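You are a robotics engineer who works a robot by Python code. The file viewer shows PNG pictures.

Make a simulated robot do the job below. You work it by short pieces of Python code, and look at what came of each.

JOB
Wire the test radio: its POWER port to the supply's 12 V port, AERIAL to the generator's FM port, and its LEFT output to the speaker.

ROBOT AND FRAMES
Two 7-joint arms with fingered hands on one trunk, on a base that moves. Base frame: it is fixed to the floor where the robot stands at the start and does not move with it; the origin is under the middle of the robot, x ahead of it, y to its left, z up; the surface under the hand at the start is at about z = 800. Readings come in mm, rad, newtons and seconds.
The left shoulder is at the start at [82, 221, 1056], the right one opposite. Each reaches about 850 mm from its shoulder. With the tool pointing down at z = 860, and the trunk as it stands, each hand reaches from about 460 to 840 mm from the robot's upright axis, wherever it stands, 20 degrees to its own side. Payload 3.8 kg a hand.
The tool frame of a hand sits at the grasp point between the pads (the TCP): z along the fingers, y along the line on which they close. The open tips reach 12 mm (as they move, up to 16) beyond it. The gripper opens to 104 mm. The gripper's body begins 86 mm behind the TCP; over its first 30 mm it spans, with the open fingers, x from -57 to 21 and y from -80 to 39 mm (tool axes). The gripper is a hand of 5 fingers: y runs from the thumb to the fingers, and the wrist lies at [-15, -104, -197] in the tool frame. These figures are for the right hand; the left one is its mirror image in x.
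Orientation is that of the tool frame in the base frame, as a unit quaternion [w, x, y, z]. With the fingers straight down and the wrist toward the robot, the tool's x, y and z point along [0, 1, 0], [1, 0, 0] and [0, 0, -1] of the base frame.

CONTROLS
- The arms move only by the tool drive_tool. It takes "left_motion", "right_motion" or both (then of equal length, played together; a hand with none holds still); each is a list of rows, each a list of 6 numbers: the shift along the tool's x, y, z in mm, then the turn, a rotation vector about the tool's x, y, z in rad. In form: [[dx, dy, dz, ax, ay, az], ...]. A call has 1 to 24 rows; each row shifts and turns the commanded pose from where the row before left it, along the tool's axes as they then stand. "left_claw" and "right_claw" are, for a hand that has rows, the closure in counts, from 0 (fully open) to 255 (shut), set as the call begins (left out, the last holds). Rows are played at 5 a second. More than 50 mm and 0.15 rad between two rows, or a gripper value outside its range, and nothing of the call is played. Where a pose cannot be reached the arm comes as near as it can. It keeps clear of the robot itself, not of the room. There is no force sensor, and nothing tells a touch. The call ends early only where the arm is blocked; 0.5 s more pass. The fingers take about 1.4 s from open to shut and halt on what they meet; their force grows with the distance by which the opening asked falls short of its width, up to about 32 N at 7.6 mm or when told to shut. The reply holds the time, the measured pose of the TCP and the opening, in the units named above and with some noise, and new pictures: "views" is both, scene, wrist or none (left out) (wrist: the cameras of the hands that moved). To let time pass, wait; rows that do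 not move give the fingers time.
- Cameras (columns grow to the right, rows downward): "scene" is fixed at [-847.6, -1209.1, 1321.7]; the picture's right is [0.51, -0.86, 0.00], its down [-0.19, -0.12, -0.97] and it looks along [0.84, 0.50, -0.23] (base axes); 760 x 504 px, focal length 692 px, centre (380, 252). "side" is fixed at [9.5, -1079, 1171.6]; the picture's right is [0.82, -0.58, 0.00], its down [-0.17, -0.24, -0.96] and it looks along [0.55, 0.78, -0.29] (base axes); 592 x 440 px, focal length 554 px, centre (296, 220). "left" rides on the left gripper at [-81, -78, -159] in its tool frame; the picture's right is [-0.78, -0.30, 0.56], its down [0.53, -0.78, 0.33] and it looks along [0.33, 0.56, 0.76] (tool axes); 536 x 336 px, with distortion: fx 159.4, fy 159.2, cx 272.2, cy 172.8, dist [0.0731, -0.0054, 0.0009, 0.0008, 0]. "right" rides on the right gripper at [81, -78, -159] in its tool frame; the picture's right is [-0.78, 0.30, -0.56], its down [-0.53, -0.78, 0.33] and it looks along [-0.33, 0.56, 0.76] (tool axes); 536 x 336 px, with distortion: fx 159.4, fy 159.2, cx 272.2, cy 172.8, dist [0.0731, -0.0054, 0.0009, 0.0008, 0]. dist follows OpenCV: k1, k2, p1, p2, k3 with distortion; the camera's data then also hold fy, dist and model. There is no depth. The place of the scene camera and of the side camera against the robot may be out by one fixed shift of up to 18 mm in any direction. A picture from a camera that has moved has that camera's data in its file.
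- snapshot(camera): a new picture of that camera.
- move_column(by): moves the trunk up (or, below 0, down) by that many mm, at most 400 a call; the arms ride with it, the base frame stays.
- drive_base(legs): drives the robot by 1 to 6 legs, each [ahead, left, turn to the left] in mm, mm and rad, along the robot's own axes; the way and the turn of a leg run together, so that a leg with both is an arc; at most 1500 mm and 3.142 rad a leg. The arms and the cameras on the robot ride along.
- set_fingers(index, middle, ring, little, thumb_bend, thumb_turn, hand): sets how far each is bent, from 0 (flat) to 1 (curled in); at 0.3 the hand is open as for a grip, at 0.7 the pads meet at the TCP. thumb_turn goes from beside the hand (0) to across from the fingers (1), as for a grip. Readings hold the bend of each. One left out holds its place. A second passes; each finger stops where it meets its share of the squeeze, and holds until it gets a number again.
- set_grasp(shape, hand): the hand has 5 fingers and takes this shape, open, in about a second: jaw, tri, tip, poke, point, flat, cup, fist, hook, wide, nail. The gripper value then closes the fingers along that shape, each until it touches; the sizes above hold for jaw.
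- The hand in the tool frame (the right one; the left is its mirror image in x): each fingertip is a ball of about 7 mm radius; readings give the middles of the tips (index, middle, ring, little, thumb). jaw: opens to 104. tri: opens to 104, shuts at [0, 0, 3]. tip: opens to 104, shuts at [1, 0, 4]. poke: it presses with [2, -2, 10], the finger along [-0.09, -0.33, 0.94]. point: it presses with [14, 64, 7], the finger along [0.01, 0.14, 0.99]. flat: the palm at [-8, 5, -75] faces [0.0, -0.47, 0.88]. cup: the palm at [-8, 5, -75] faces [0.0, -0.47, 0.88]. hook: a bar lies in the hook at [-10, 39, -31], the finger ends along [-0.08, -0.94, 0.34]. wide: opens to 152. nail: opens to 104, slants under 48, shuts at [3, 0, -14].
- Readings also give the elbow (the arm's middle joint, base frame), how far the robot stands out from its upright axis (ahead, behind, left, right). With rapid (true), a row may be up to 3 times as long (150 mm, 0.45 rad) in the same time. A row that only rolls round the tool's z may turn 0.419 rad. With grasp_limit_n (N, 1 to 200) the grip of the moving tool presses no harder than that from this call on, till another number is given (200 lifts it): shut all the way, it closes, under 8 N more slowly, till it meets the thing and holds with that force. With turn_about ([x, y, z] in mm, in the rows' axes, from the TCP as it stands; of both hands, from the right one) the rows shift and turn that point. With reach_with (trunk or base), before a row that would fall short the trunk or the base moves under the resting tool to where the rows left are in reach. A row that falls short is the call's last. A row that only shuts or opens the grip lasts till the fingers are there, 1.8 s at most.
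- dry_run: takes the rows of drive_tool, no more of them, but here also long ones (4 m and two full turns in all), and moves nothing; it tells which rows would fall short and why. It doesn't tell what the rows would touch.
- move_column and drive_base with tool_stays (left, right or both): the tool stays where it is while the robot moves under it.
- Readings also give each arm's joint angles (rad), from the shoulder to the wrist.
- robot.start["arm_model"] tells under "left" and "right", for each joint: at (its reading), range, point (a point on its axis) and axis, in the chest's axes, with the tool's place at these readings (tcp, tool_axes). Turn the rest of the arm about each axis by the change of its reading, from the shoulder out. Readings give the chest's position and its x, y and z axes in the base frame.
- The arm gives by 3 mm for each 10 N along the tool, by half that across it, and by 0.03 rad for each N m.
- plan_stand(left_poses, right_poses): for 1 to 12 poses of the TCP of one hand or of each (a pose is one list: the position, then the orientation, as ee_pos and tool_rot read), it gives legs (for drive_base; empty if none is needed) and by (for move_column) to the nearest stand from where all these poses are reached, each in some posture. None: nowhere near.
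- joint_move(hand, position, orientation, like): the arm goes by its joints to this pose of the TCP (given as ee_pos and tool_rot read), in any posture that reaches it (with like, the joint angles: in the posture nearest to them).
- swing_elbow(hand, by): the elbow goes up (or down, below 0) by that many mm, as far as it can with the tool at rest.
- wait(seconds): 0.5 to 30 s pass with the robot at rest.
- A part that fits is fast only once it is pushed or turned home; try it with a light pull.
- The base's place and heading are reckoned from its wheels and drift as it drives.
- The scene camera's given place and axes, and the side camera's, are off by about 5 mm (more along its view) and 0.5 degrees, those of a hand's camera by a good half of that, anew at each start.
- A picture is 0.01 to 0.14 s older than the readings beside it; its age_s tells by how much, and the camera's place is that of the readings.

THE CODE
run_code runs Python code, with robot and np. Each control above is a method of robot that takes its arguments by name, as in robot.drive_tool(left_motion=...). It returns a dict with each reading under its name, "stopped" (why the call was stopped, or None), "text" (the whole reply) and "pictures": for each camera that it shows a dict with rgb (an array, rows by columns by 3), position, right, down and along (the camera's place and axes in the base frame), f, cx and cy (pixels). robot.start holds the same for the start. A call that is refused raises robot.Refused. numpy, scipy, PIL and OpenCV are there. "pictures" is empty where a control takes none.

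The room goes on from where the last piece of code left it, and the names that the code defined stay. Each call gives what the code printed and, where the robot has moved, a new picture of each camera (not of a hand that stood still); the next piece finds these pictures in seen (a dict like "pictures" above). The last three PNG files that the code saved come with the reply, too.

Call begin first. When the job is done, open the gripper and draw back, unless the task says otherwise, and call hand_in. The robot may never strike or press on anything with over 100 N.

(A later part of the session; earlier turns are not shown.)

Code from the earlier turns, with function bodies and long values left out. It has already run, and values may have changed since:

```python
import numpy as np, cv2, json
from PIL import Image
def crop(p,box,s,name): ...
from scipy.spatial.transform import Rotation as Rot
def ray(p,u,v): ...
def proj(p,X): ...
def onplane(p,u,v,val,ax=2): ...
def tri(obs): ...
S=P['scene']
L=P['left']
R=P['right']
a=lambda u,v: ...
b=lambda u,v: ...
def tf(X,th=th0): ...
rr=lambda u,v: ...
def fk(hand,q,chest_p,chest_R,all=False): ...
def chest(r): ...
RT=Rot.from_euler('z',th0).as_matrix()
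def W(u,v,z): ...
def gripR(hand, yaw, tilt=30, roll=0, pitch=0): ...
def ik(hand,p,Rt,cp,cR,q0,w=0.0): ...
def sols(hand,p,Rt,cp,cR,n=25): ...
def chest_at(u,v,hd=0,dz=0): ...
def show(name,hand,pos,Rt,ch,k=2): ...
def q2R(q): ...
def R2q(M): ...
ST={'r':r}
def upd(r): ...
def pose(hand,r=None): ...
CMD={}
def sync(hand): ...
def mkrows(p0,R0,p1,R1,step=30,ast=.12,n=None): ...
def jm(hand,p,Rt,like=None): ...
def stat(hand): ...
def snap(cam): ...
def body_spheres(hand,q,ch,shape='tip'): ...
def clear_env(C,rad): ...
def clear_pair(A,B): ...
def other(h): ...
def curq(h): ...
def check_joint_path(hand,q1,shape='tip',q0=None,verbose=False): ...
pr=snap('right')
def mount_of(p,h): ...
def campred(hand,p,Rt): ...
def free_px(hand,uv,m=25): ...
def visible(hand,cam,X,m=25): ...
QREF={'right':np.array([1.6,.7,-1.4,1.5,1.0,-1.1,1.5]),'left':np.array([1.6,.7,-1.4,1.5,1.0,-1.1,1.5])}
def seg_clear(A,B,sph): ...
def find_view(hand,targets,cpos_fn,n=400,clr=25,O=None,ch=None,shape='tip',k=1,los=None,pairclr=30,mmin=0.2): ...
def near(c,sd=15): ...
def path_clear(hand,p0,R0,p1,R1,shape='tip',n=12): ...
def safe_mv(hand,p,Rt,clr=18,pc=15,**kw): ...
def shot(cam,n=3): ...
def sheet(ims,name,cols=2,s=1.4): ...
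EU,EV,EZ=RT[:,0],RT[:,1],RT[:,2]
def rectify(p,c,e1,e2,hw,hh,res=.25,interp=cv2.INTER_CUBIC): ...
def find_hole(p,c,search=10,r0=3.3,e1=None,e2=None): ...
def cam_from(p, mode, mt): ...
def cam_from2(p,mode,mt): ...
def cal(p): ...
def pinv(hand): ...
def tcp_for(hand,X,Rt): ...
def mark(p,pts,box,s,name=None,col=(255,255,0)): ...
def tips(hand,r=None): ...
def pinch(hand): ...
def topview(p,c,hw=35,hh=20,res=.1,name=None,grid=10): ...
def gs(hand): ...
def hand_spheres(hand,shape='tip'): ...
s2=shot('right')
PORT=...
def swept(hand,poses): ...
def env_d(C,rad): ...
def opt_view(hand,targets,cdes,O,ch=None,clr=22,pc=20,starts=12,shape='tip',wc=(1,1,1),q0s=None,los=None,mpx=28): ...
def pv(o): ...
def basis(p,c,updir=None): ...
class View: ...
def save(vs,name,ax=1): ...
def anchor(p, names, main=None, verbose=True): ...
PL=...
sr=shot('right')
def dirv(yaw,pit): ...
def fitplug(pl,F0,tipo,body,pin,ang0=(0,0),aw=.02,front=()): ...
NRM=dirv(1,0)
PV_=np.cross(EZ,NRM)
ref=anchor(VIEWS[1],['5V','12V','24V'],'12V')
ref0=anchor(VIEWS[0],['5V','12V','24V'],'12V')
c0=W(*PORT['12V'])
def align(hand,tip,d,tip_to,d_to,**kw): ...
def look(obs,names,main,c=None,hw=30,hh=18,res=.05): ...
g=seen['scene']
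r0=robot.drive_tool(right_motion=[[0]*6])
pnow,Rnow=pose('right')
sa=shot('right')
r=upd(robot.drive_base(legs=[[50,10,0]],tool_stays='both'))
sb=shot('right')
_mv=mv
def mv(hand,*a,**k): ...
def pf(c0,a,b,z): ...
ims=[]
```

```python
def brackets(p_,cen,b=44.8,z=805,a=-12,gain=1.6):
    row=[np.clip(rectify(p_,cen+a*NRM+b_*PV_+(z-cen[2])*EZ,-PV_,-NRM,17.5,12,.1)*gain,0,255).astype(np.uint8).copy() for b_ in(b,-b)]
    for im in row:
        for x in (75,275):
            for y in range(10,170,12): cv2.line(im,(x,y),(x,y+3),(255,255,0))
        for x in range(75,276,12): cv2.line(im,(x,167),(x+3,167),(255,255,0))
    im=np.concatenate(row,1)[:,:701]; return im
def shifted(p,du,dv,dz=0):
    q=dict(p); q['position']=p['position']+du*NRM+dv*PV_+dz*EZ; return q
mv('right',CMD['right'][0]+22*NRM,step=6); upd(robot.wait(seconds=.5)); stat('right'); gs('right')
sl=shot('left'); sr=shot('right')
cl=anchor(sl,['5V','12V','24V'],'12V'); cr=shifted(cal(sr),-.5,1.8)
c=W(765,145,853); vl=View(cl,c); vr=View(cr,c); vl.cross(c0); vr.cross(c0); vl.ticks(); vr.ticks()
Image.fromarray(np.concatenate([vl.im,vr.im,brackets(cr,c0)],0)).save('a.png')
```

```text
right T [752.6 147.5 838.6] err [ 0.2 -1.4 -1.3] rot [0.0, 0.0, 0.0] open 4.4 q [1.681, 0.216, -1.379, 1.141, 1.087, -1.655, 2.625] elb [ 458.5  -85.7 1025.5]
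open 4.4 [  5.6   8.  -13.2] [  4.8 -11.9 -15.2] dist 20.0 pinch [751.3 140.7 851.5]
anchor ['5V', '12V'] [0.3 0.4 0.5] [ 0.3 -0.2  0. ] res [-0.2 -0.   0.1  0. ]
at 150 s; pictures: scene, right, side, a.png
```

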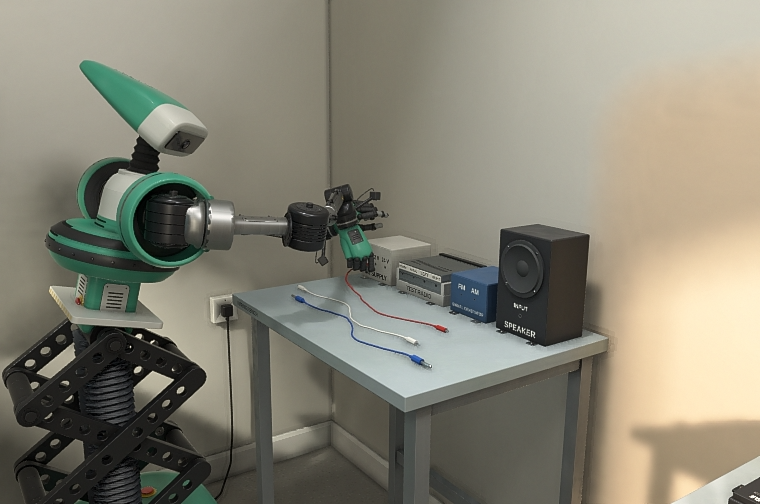

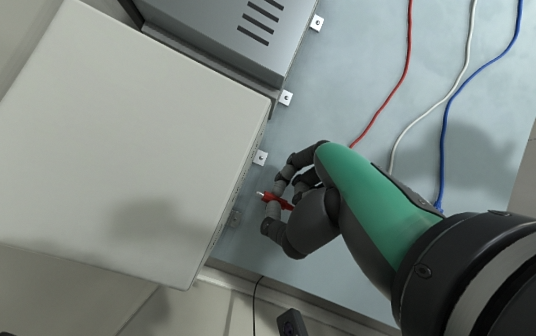

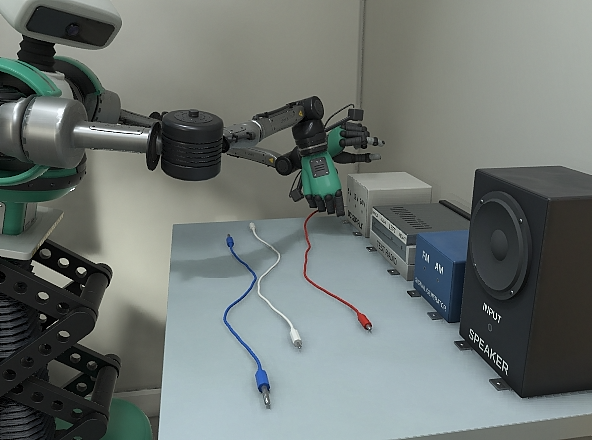

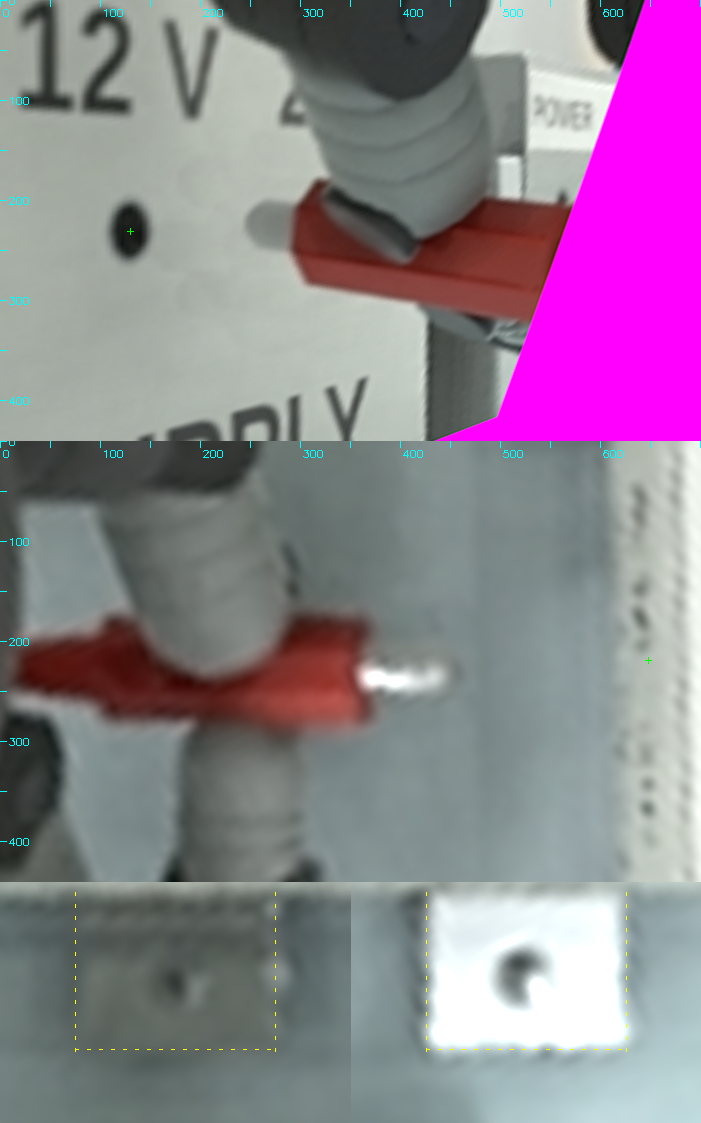

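```python
PL['red'].update(Lb=28,rp=2.6,L=9.5)
F,d=fitplug(PL['red'],W(767,144,852),[vl.obs(245,224),vr.obs(462,236)],
  [vl.obs(310,283),vl.obs(525,319),vl.obs(322,180),vl.obs(490,199),vl.obs(565,206),vr.obs(300,175),vr.obs(360,173),vr.obs(110,178),vr.obs(110,277),vr.obs(350,286)],[vl.obs(275,200),vl.obs(280,250)],(0,3),front=[vr.obs(368,230)])
vl.plug(F,d,PL['red']);vr.plug(F,d,PL['red']);save([vl,vr],'a.png',0)
```

```text
F [767.2 144.2 851.5] tip [776.7 144.1 852.4] yaw -0.5 pitch 5.1 dr [-0. -0.] res [-1.3 -0.3  0.1  0.8  0.4  0.   0.5 -0.1 -0.  -0.  -0.  -0.1 -0.1  0.   0.1  0.3 -0.2 -0.2  0.4  0.1 -0.1]
at 150 s; pictures: a.png
```

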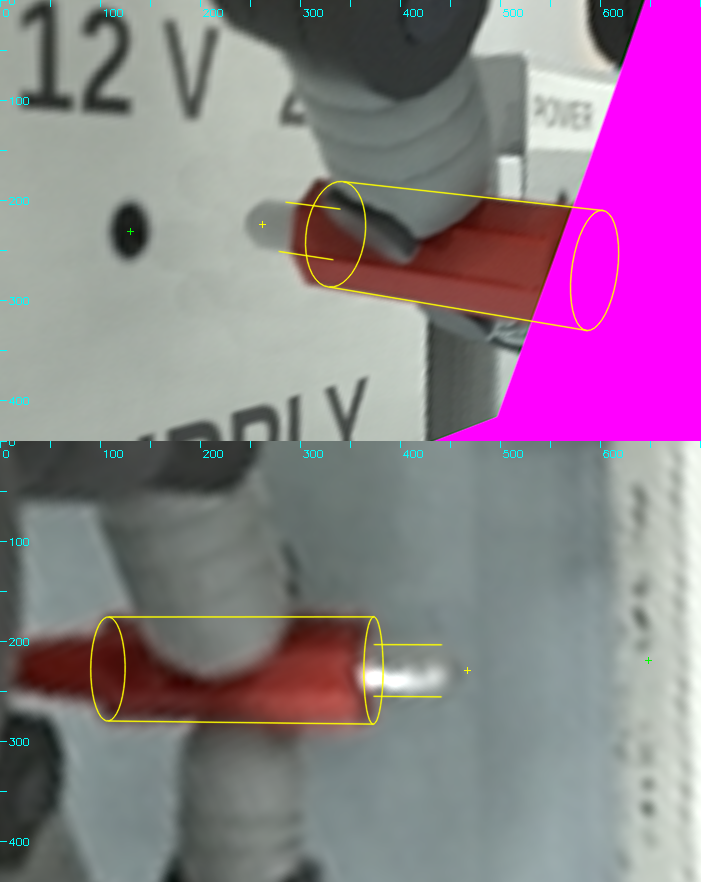

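```python
tip=c0-16*NRM-0.3*PV_+1.2*EZ
align('right',tip,d,c0-4*NRM,dirv(1,1.2),step=2.5,ast=.03); upd(robot.wait(seconds=.5)); stat('right'); gs('right')
vl=look('left',['5V','12V','24V'],'12V'); save([vl],'a.png')
```

```text
right T [764.4 147.7 838.6] err [ 0.9 -1.  -1.9] rot [0.05, 0.12, 0.06] open 4.4 q [1.702, 0.14, -1.363, 0.963, 1.124, -1.665, 2.492] elb [ 460.2  -62.5 1034. ]
open 4.4 [  5.6   8.  -13.2] [  4.8 -11.9 -15.2] dist 20.0 pinch [764.2 140.9 851.5]
anchor ['5V', '12V'] [0.7 0.4 0.5] [ 0.4 -0.2  0.1] res [-0.3 -0.1  0.1  0. ]
at 152 s; pictures: scene, right, side, a.png
```

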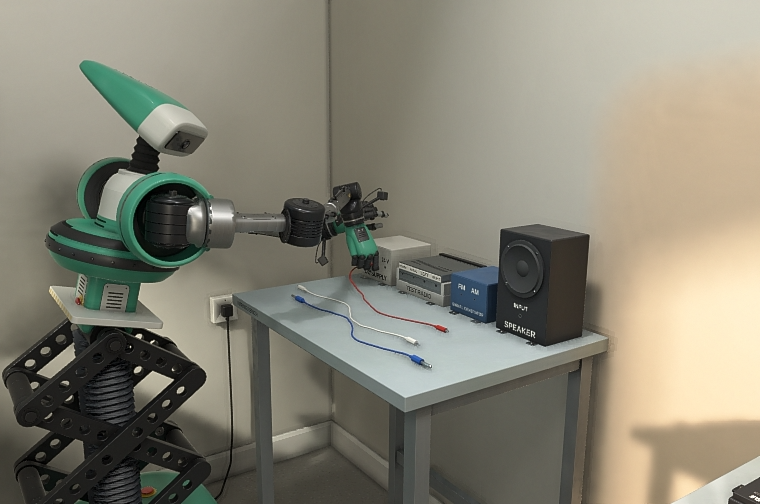

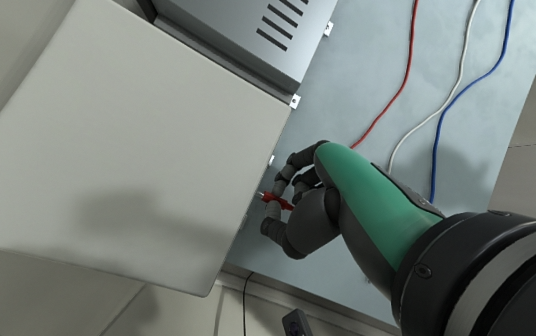

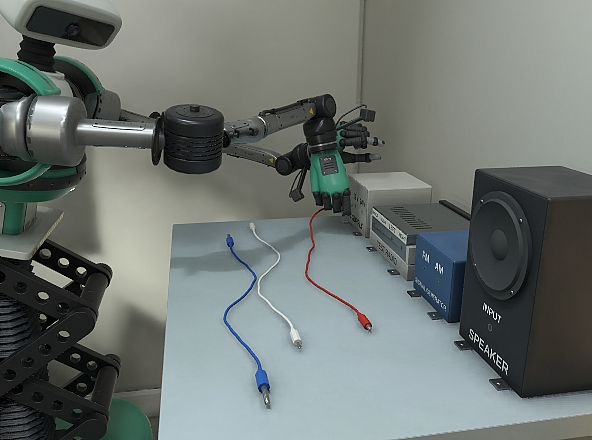

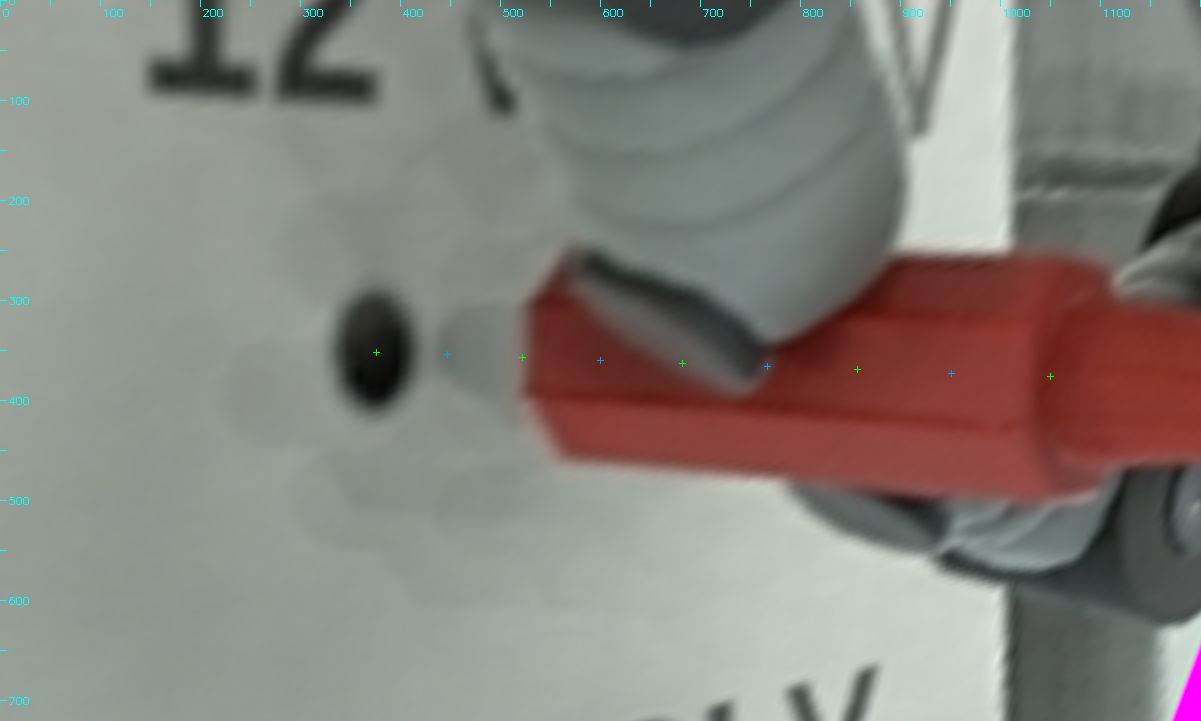

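```python
def feed(hand,obs,names,main,steps,name='a.png',side=0,up=0,hw=24,hh=9,res=.05,back=12):
    vs=[]
    for i,s_ in enumerate(steps):
        mv(hand,CMD[hand][0]+s_*NRM+(side*PV_+up*EZ if i==0 else 0),step=1.5); upd(robot.wait(seconds=.5))
        r=ST['r']; t=np.array(r[hand+'_fingertips']); print(s_,'err',RT.T@(pose(hand)[0]-CMD[hand][0]),'open',r[hand+'_opening'],t[0],t[4],end=' ')
        vs.append(look(obs,names,main,c=W(*PORT[main])-back*NRM,hw=hw,hh=hh,res=res))
    save(vs,name,0); return vs
vs=feed('right','left',['5V','12V','24V'],'12V',[3,2.5,2],side=.4)
```

```text
3 err [ 0.7 -0.7 -0.1] open 4.4 [  3.8   8.1 -13.6] [  3.9 -12.8 -15. ] anchor ['5V', '12V'] [0.1 0.8 0.6] [ 0.6 -0.3 -0. ] res [-0.4 -0.   0.1  0. ]
2.5 err [ 0.3 -1.7 -1.2] open 4.4 [  3.8   8.1 -13.6] [  3.9 -12.8 -15. ] anchor ['5V'] [0.3 0.5 0.5] [-0. -0.  0.] res [-0.  0.]
2 err [ 1.  -1.3 -0.7] open 4.5 [  3.8   8.1 -13.6] [  4.  -11.9 -15.5] anchor ['5V'] [0.3 0.5 0.5] [-0. -0.  0.] res [-0.  0.]
at 156 s; pictures: scene, right, side, a.png
```

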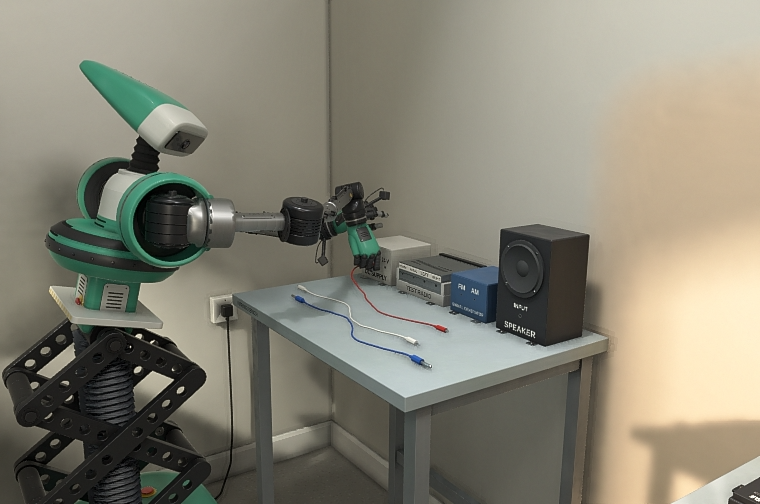

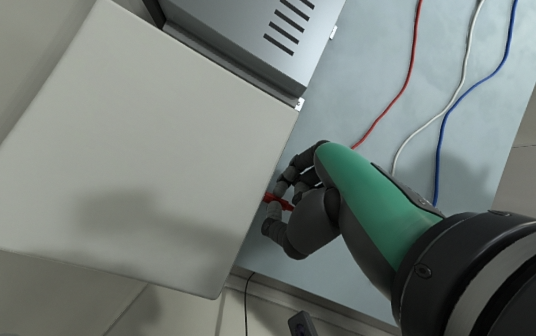

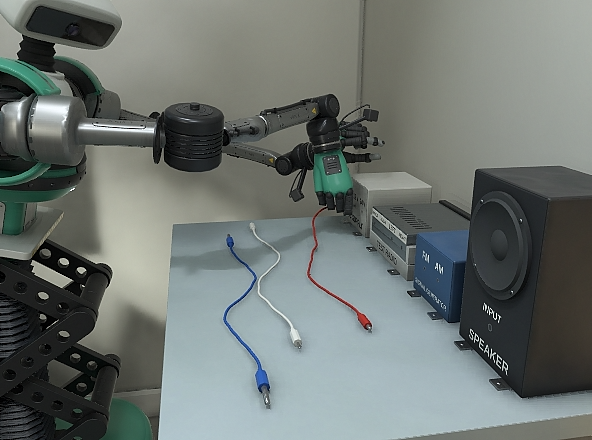

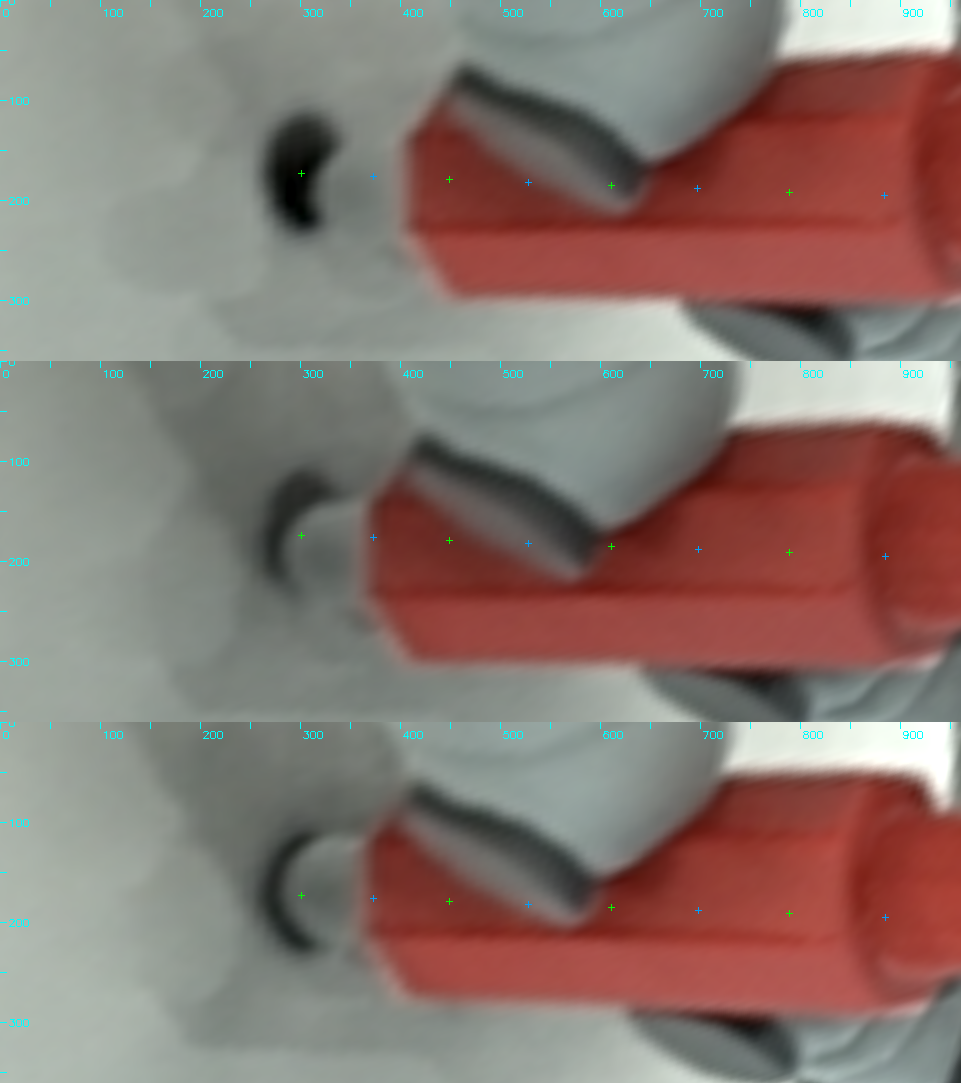

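```python
vs=feed('right','left',['5V','12V','24V'],'12V',[2,2,2])
```

```text
2 err [ 0.8 -1.2  0. ] open 4.3 [  4.4   8.  -12.9] [  3.  -11.7 -15. ] anchor ['5V', '12V'] [11.1 -6.3  0.1] [ 1.3 -0.6  1.1] res [-0.6 -1.2  0.2  0.3]
2 err [-0.2 -0.9  0.2] open 3.9 [  4.3   8.1 -13.2] [  1.9 -11.9 -15.2] anchor ['5V'] [0.3 0.4 0.6] [-0. -0.  0.] res [-0.  0.]
2 err [-1.2 -0.7 -0.9] open 3.8 [  4.3   8.1 -13.2] [  1.9 -11.9 -15.2] anchor ['5V'] [-0.5 -0.9 -0.3] [ 0.   0.  -0.1] res [ 0. -0.]
at 159 s; pictures: scene, right, side, a.png
```

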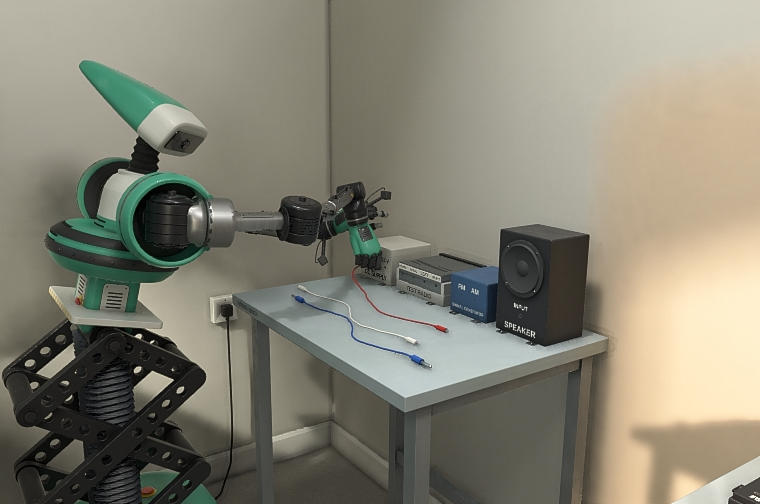

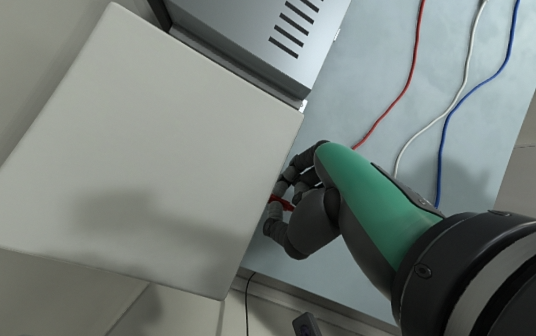

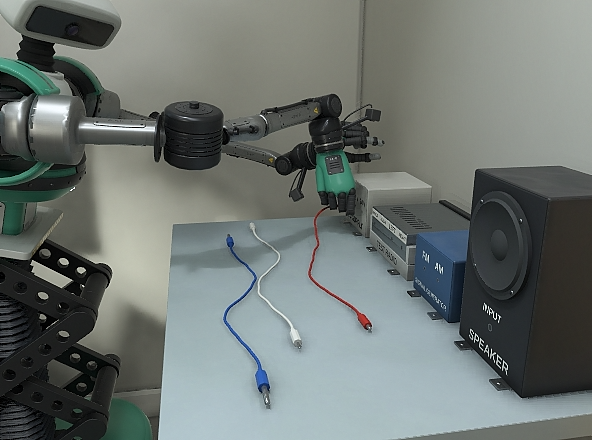

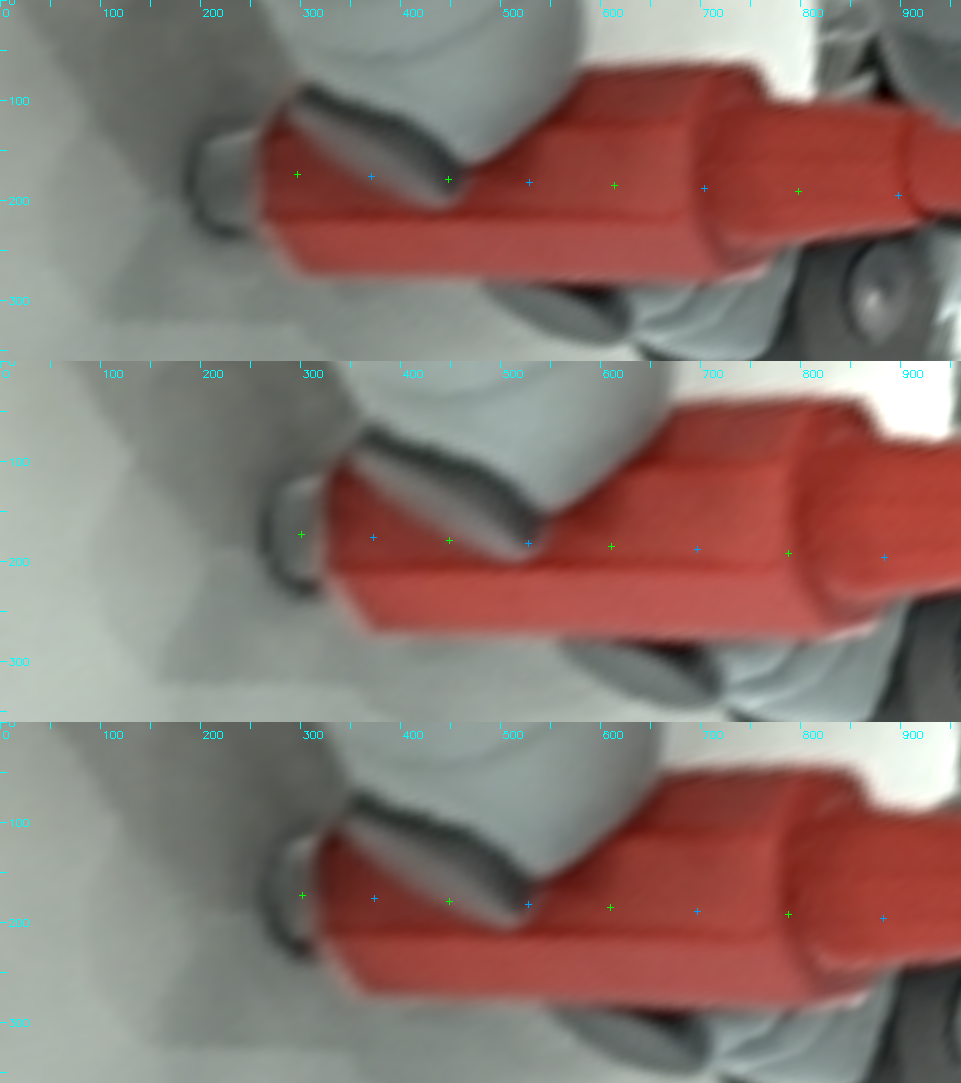

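```python
vs=feed('right','left',['5V'],'12V',[2,2,2],up=-.8)
```

```text
2 err [-0.6 -1.4 -0.3] open 3.8 [  4.3   8.1 -13.2] [  1.9 -11.9 -15.2] anchor ['5V'] [-0.5 -0.8 -0.4] [ 0.   0.  -0.1] res [ 0. -0.]
2 err [-1.8 -1.6 -0.6] open 3.8 [  4.3   8.1 -13.2] [  1.9 -11.9 -15.2] anchor ['5V'] [-0.6 -0.9 -0.3] [ 0.   0.  -0.1] res [ 0. -0.]
2 err [-2.2 -1.   0. ] open 3.8 [  4.3   8.1 -13.2] [  0.9 -11.6 -14.8] anchor ['5V'] [-0.6 -0.9 -0.3] [ 0.   0.  -0.1] res [ 0. -0.]
at 163 s; pictures: scene, right, side, a.png
```

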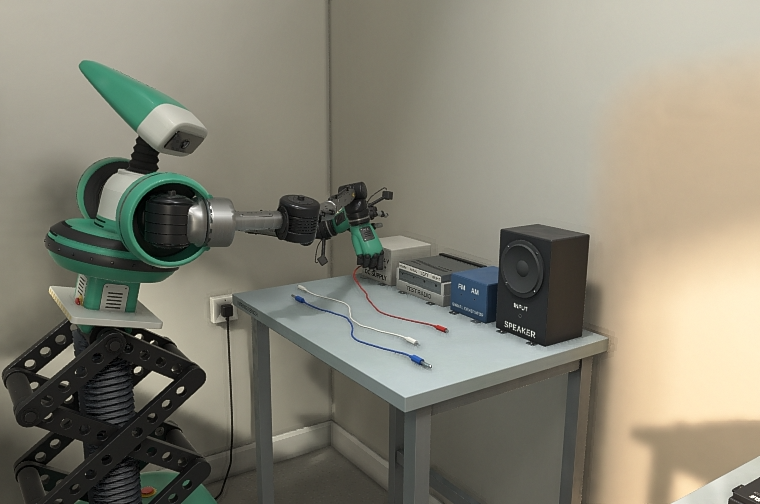

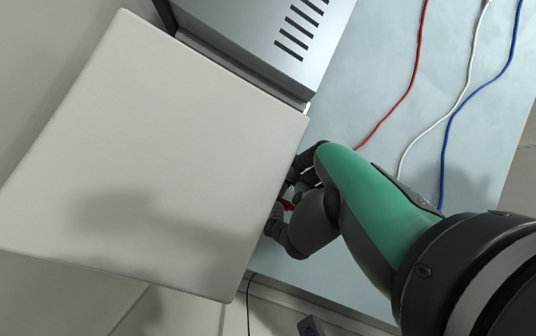

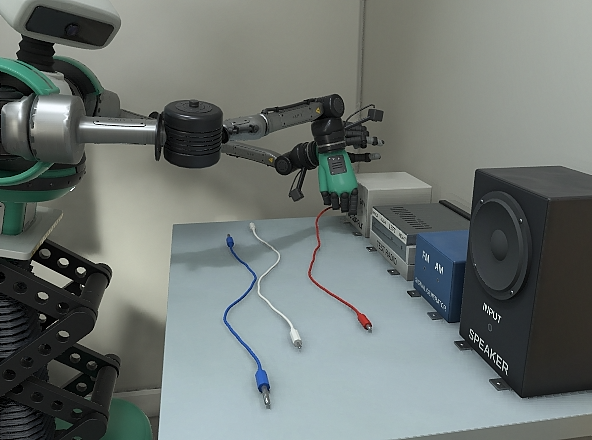

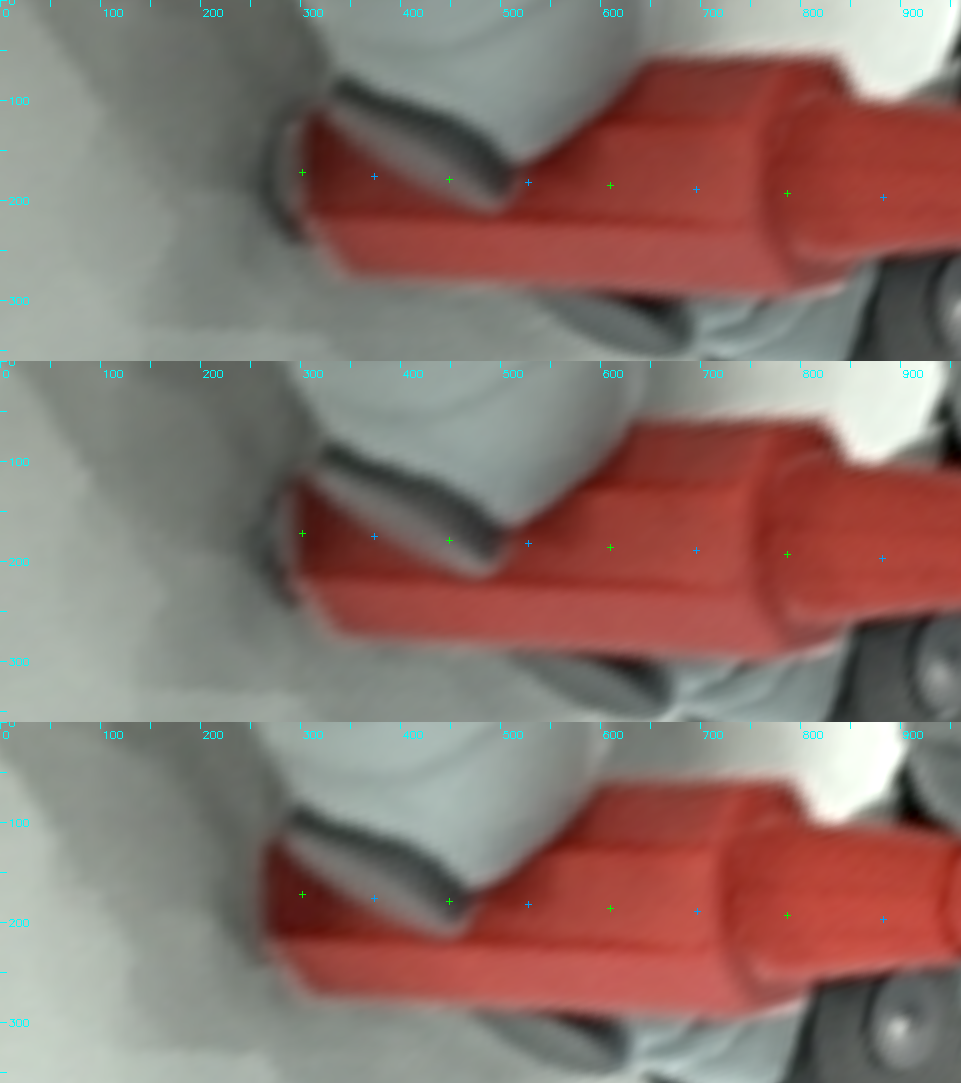

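```python
vs=feed('right','left',['5V'],'12V',[1.5,1.5,1.5],up=-.2)
```

```text
1.5 err [-1.3 -0.9  1.1] open 3.8 [  4.3   8.1 -13.2] [  0.9 -11.6 -14.8] anchor ['5V'] [-0.5 -0.8 -0.3] [ 0.   0.  -0.1] res [ 0. -0.]
1.5 err [-2.8 -0.8  1. ] open 3.8 [  4.3   8.1 -13.2] [  0.9 -11.6 -14.8] anchor ['5V'] [-0.6 -0.9 -0.4] [ 0.   0.  -0.1] res [ 0. -0.]
1.5 err [-3.8 -0.8 -0.2] open 3.9 [  4.3   8.1 -13.2] [  0.9 -11.6 -14.8] anchor ['5V'] [-0.3 -0.5 -0.7] [ 0.   0.  -0.1] res [ 0. -0.]
at 166 s; pictures: scene, side, a.png
```

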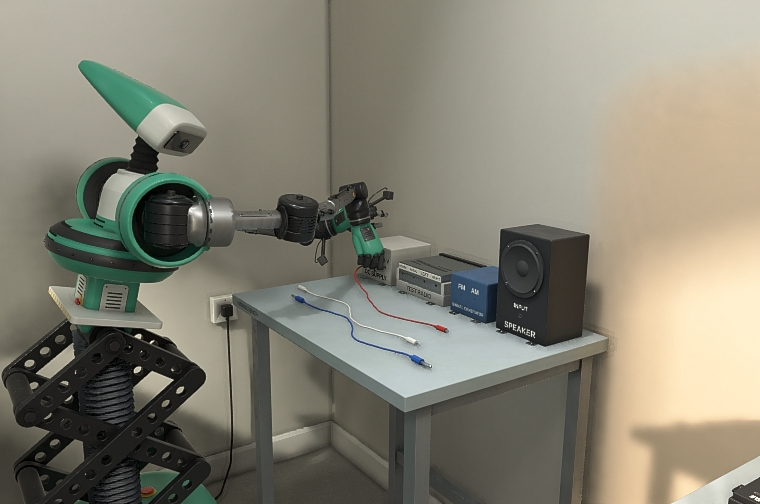

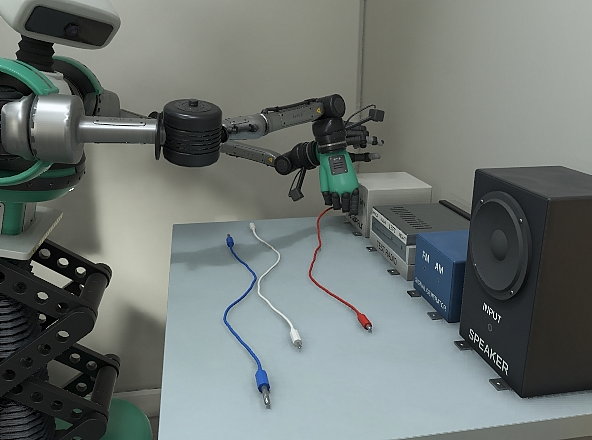

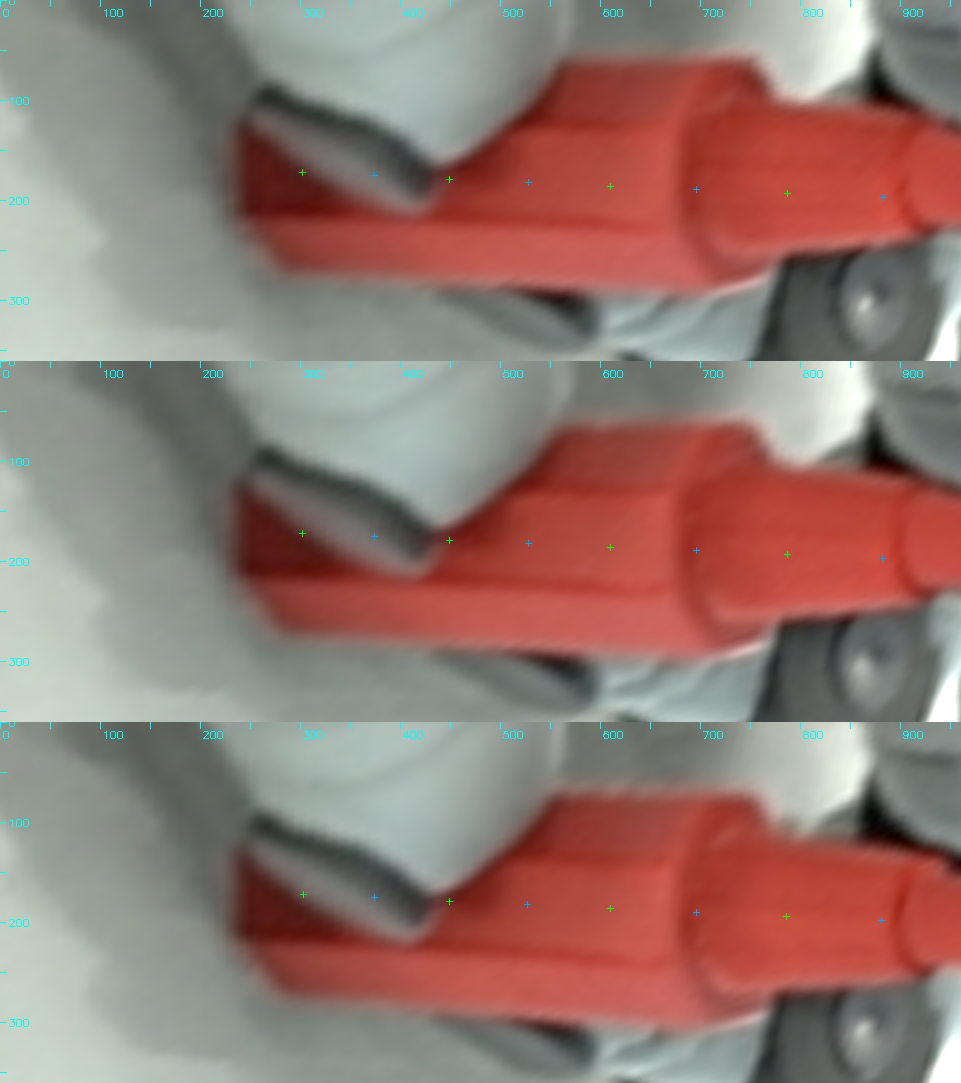

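```python
vs=feed('right','left',['5V'],'12V',[-4,-2.5,-2])
```

```text
-4 err [-0.4 -0.8 -0.3] open 4.3 [  4.3   8.1 -13.2] [  1.4 -12.  -14.2] anchor ['5V'] [-0.2 -0.2 -0.8] [ 0.1  0.  -0. ] res [ 0. -0.]
-2.5 err [ 0.8  0.1 -0.8] open 4.2 [  4.3   8.1 -13.2] [  3.  -11.9 -15. ] anchor ['5V'] [-0.2 -0.2 -0.8] [ 0.1  0.  -0. ] res [ 0. -0.]
-2 err [ 2.5 -0.2 -0.1] open 4.2 [  4.3   8.1 -13.2] [  4.4 -12.1 -16.1] anchor ['5V'] [-0.3 -0.4 -1.2] [ 0.1  0.1 -0. ] res [ 0. -0.]
at 170 s; pictures: scene, side, a.png
```

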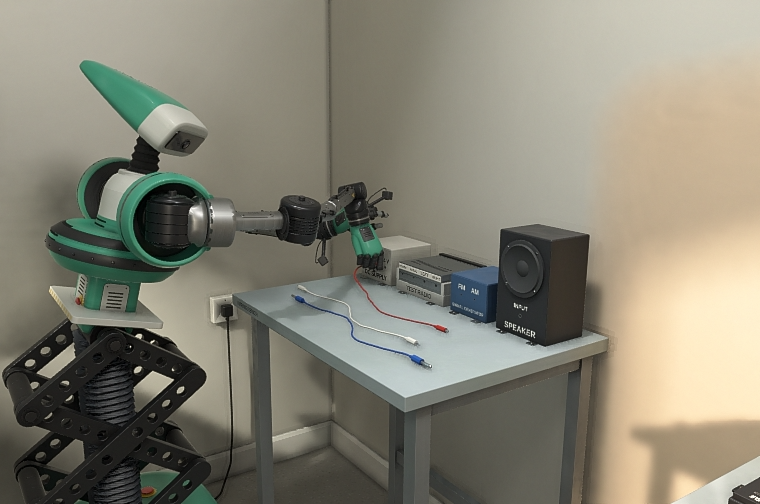

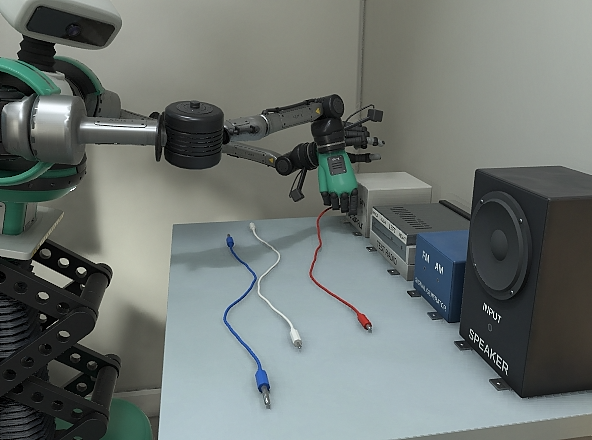

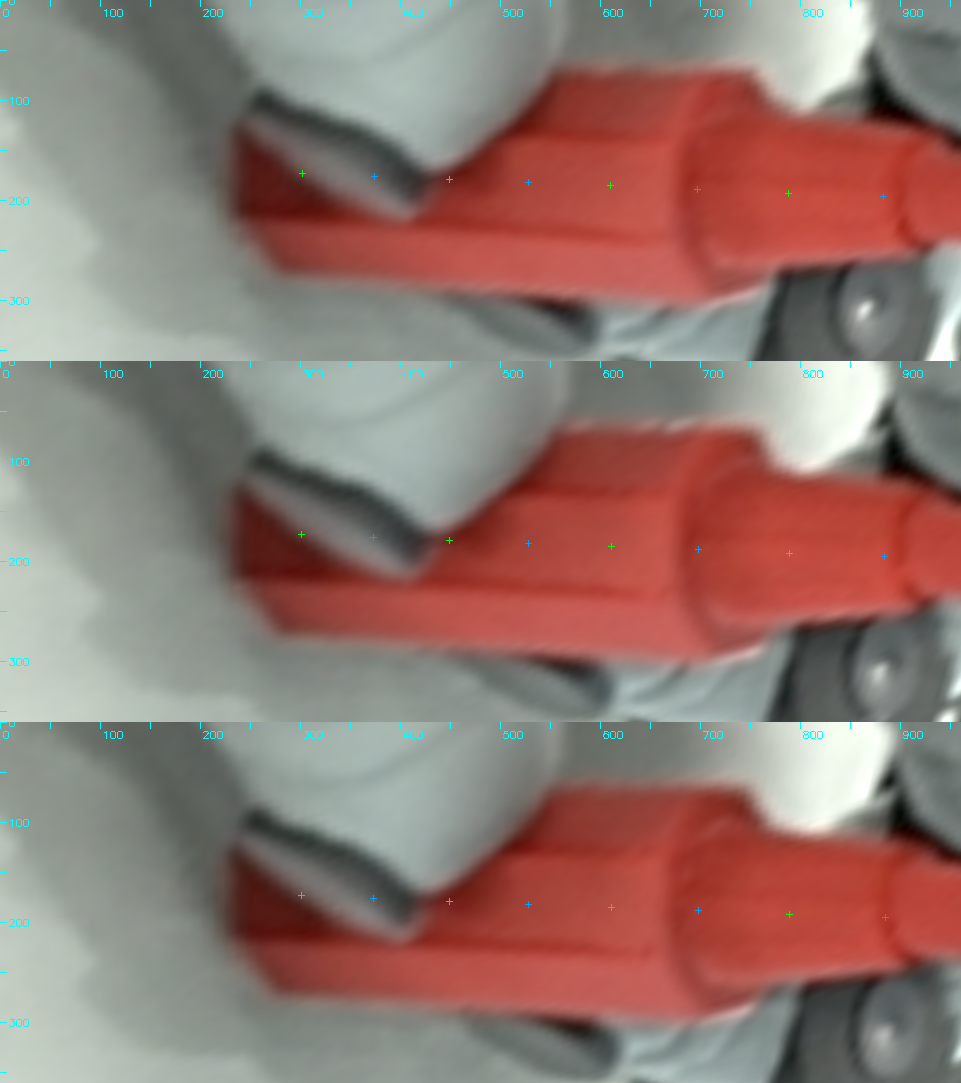

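```python
mv('right',CMD['right'][0]+2.5*NRM,step=1.5)
mv('right',claw=190); upd(robot.wait(seconds=.5)); gs('right')
v1=look('left',['5V'],'12V',c=c0-15*NRM,hw=40,hh=20,res=.1)
zt=CMD['right'][1][:,2]
mv('right',CMD['right'][0]-3*NRM,step=3)
mv('right',CMD['right'][0]-30*zt,step=6)
mv('right',CMD['right'][0]+W(-40,-40,30),step=12)
v2=look('left',['5V','24V'],'12V',c=c0-15*NRM,hw=40,hh=20,res=.1); v2.plug(c0,NRM,PL['red'])
save([v1,v2],'a.png',0); stat('right')
```

```text
open 26.4 [  2.   20.6 -14.1] [  2.  -20.6 -14.7] dist 41.2 pinch [782.7 141.3 851.5]
anchor ['5V'] [-0.2 -0.3  0.6] [-0. -0. -0.] res [-0. -0.]
anchor ['5V'] [-0.2 -0.5  0.8] [-0.1 -0.  -0. ] res [-0. -0.]
right T [731.5  95.4 894.5] err [-0.3 -0.3 -0.9] rot [-0.01, 0.02, -0.12] open 26.4 q [1.742, 0.375, -1.304, 1.286, 1.187, -1.801, 2.546] elb [ 450.9 -132.6 1047.7]
at 176 s; pictures: scene, right, side, a.png
```

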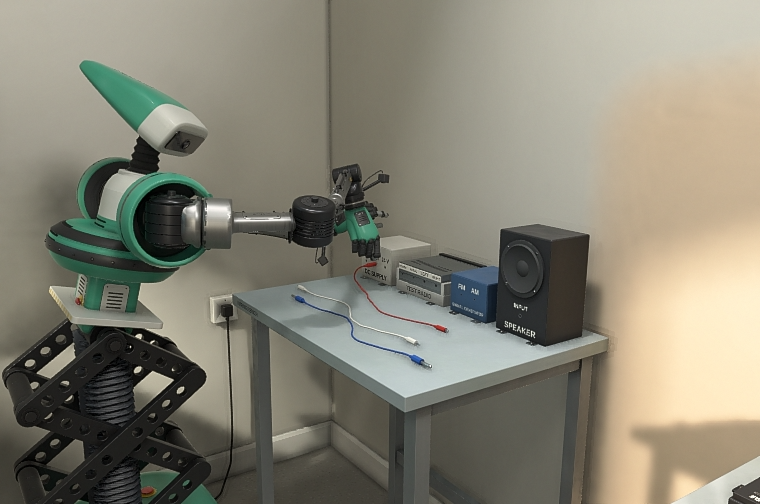

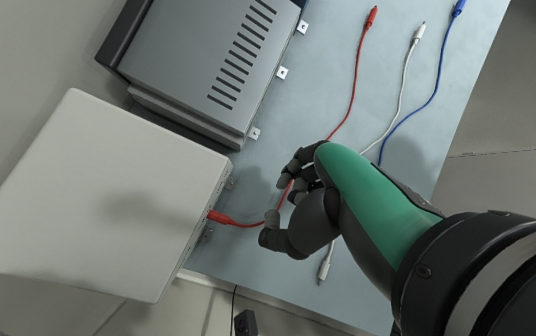

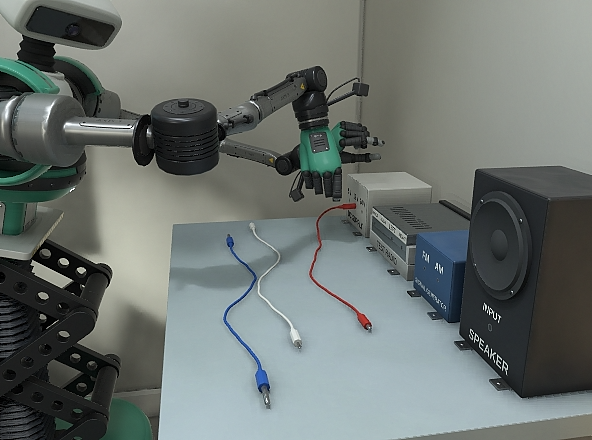

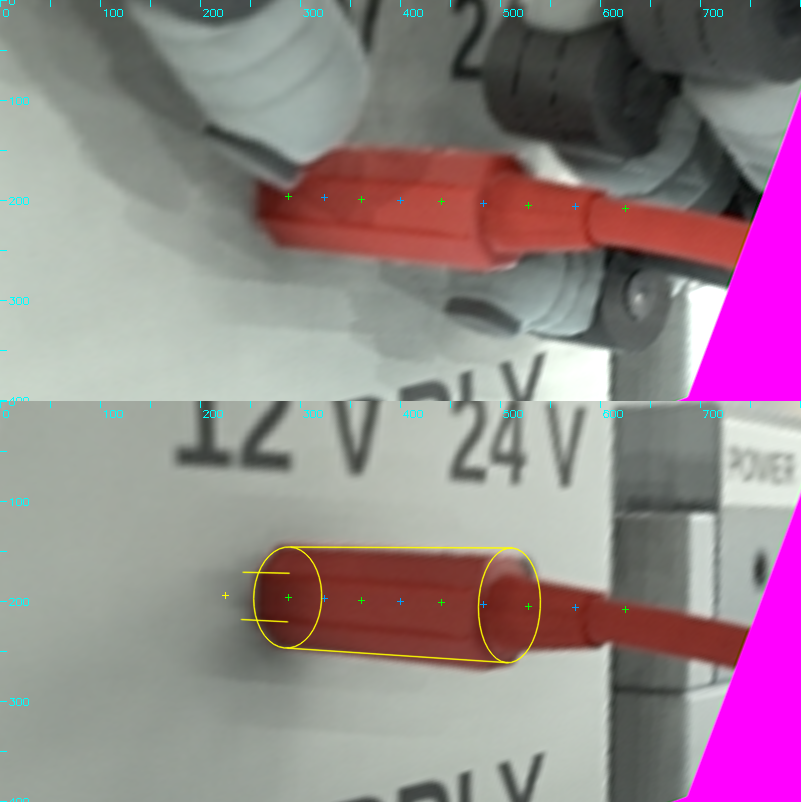

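```python
safe_mv('right',W(640,-60,1000),gripR('right',50,20,10)); stat('right')
mv('left',CMD['left'][0]+W(-40,10,110),step=20); stat('left')
s=shot('right'); topview(cal(s),(660,-310,808),60,40,.15,'a.png')
for bv in(-50,-120,-190):
    ch=chest_at(86,bv); print('base',bv)
    for nm,X,Rt in(('pick',W(665,-310,809),gripR('left',-90,15)),('ins',W(780,16,851),gripR('left',0,8,-28))):
        q,ok,pts=ik('left',tcp_for('left',X,Rt),Rt,*ch,QREF['left']); print('  ',nm,ok,q.round(2).tolist(),tf(pts[3]).round())
```

```text
right T [639.4 -60.6 998. ] err [-0.6 -0.6 -2. ] rot [-0.14, -0.02, -0.21] open 26.4 q [1.815, 1.107, -1.166, 1.988, 1.243, -1.642, 1.653] elb [ 323.4 -302.5 1073. ]
left T [ 820.8  222.7 1068. ] err [-0.5 -1.  -1. ] rot [0.15, 0.02, -0.03] open 33.2 q [1.395, 0.693, -1.108, 1.569, -1.602, -0.208, 1.969] elb [389.7 556.  974.7]
base -50
   pick True [1.65, -0.32, -1.58, 0.93, 0.81, -1.12, 1.5] [ 431.   56. 1008.]
   ins True [1.72, 0.12, -1.3, 0.8, 1.12, -1.68, 2.28] [ 459.  183. 1031.]
base -120
   pick True [1.65, -0.04, -1.59, 1.28, 0.79, -1.17, 1.56] [ 453.   65. 1005.]
   ins True [1.7, 0.32, -1.3, 0.95, 1.14, -1.68, 2.23] [ 452.  170. 1027.]
base -190
   pick True [1.64, 0.21, -1.57, 1.53, 0.77, -1.18, 1.56] [ 454.   66. 1001.]
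   ins True [1.7, 0.48, -1.31, 1.02, 1.17, -1.66, 2.14] [ 438.  143. 1028.]
at 180 s; pictures: scene, right, left, side, a.png
```

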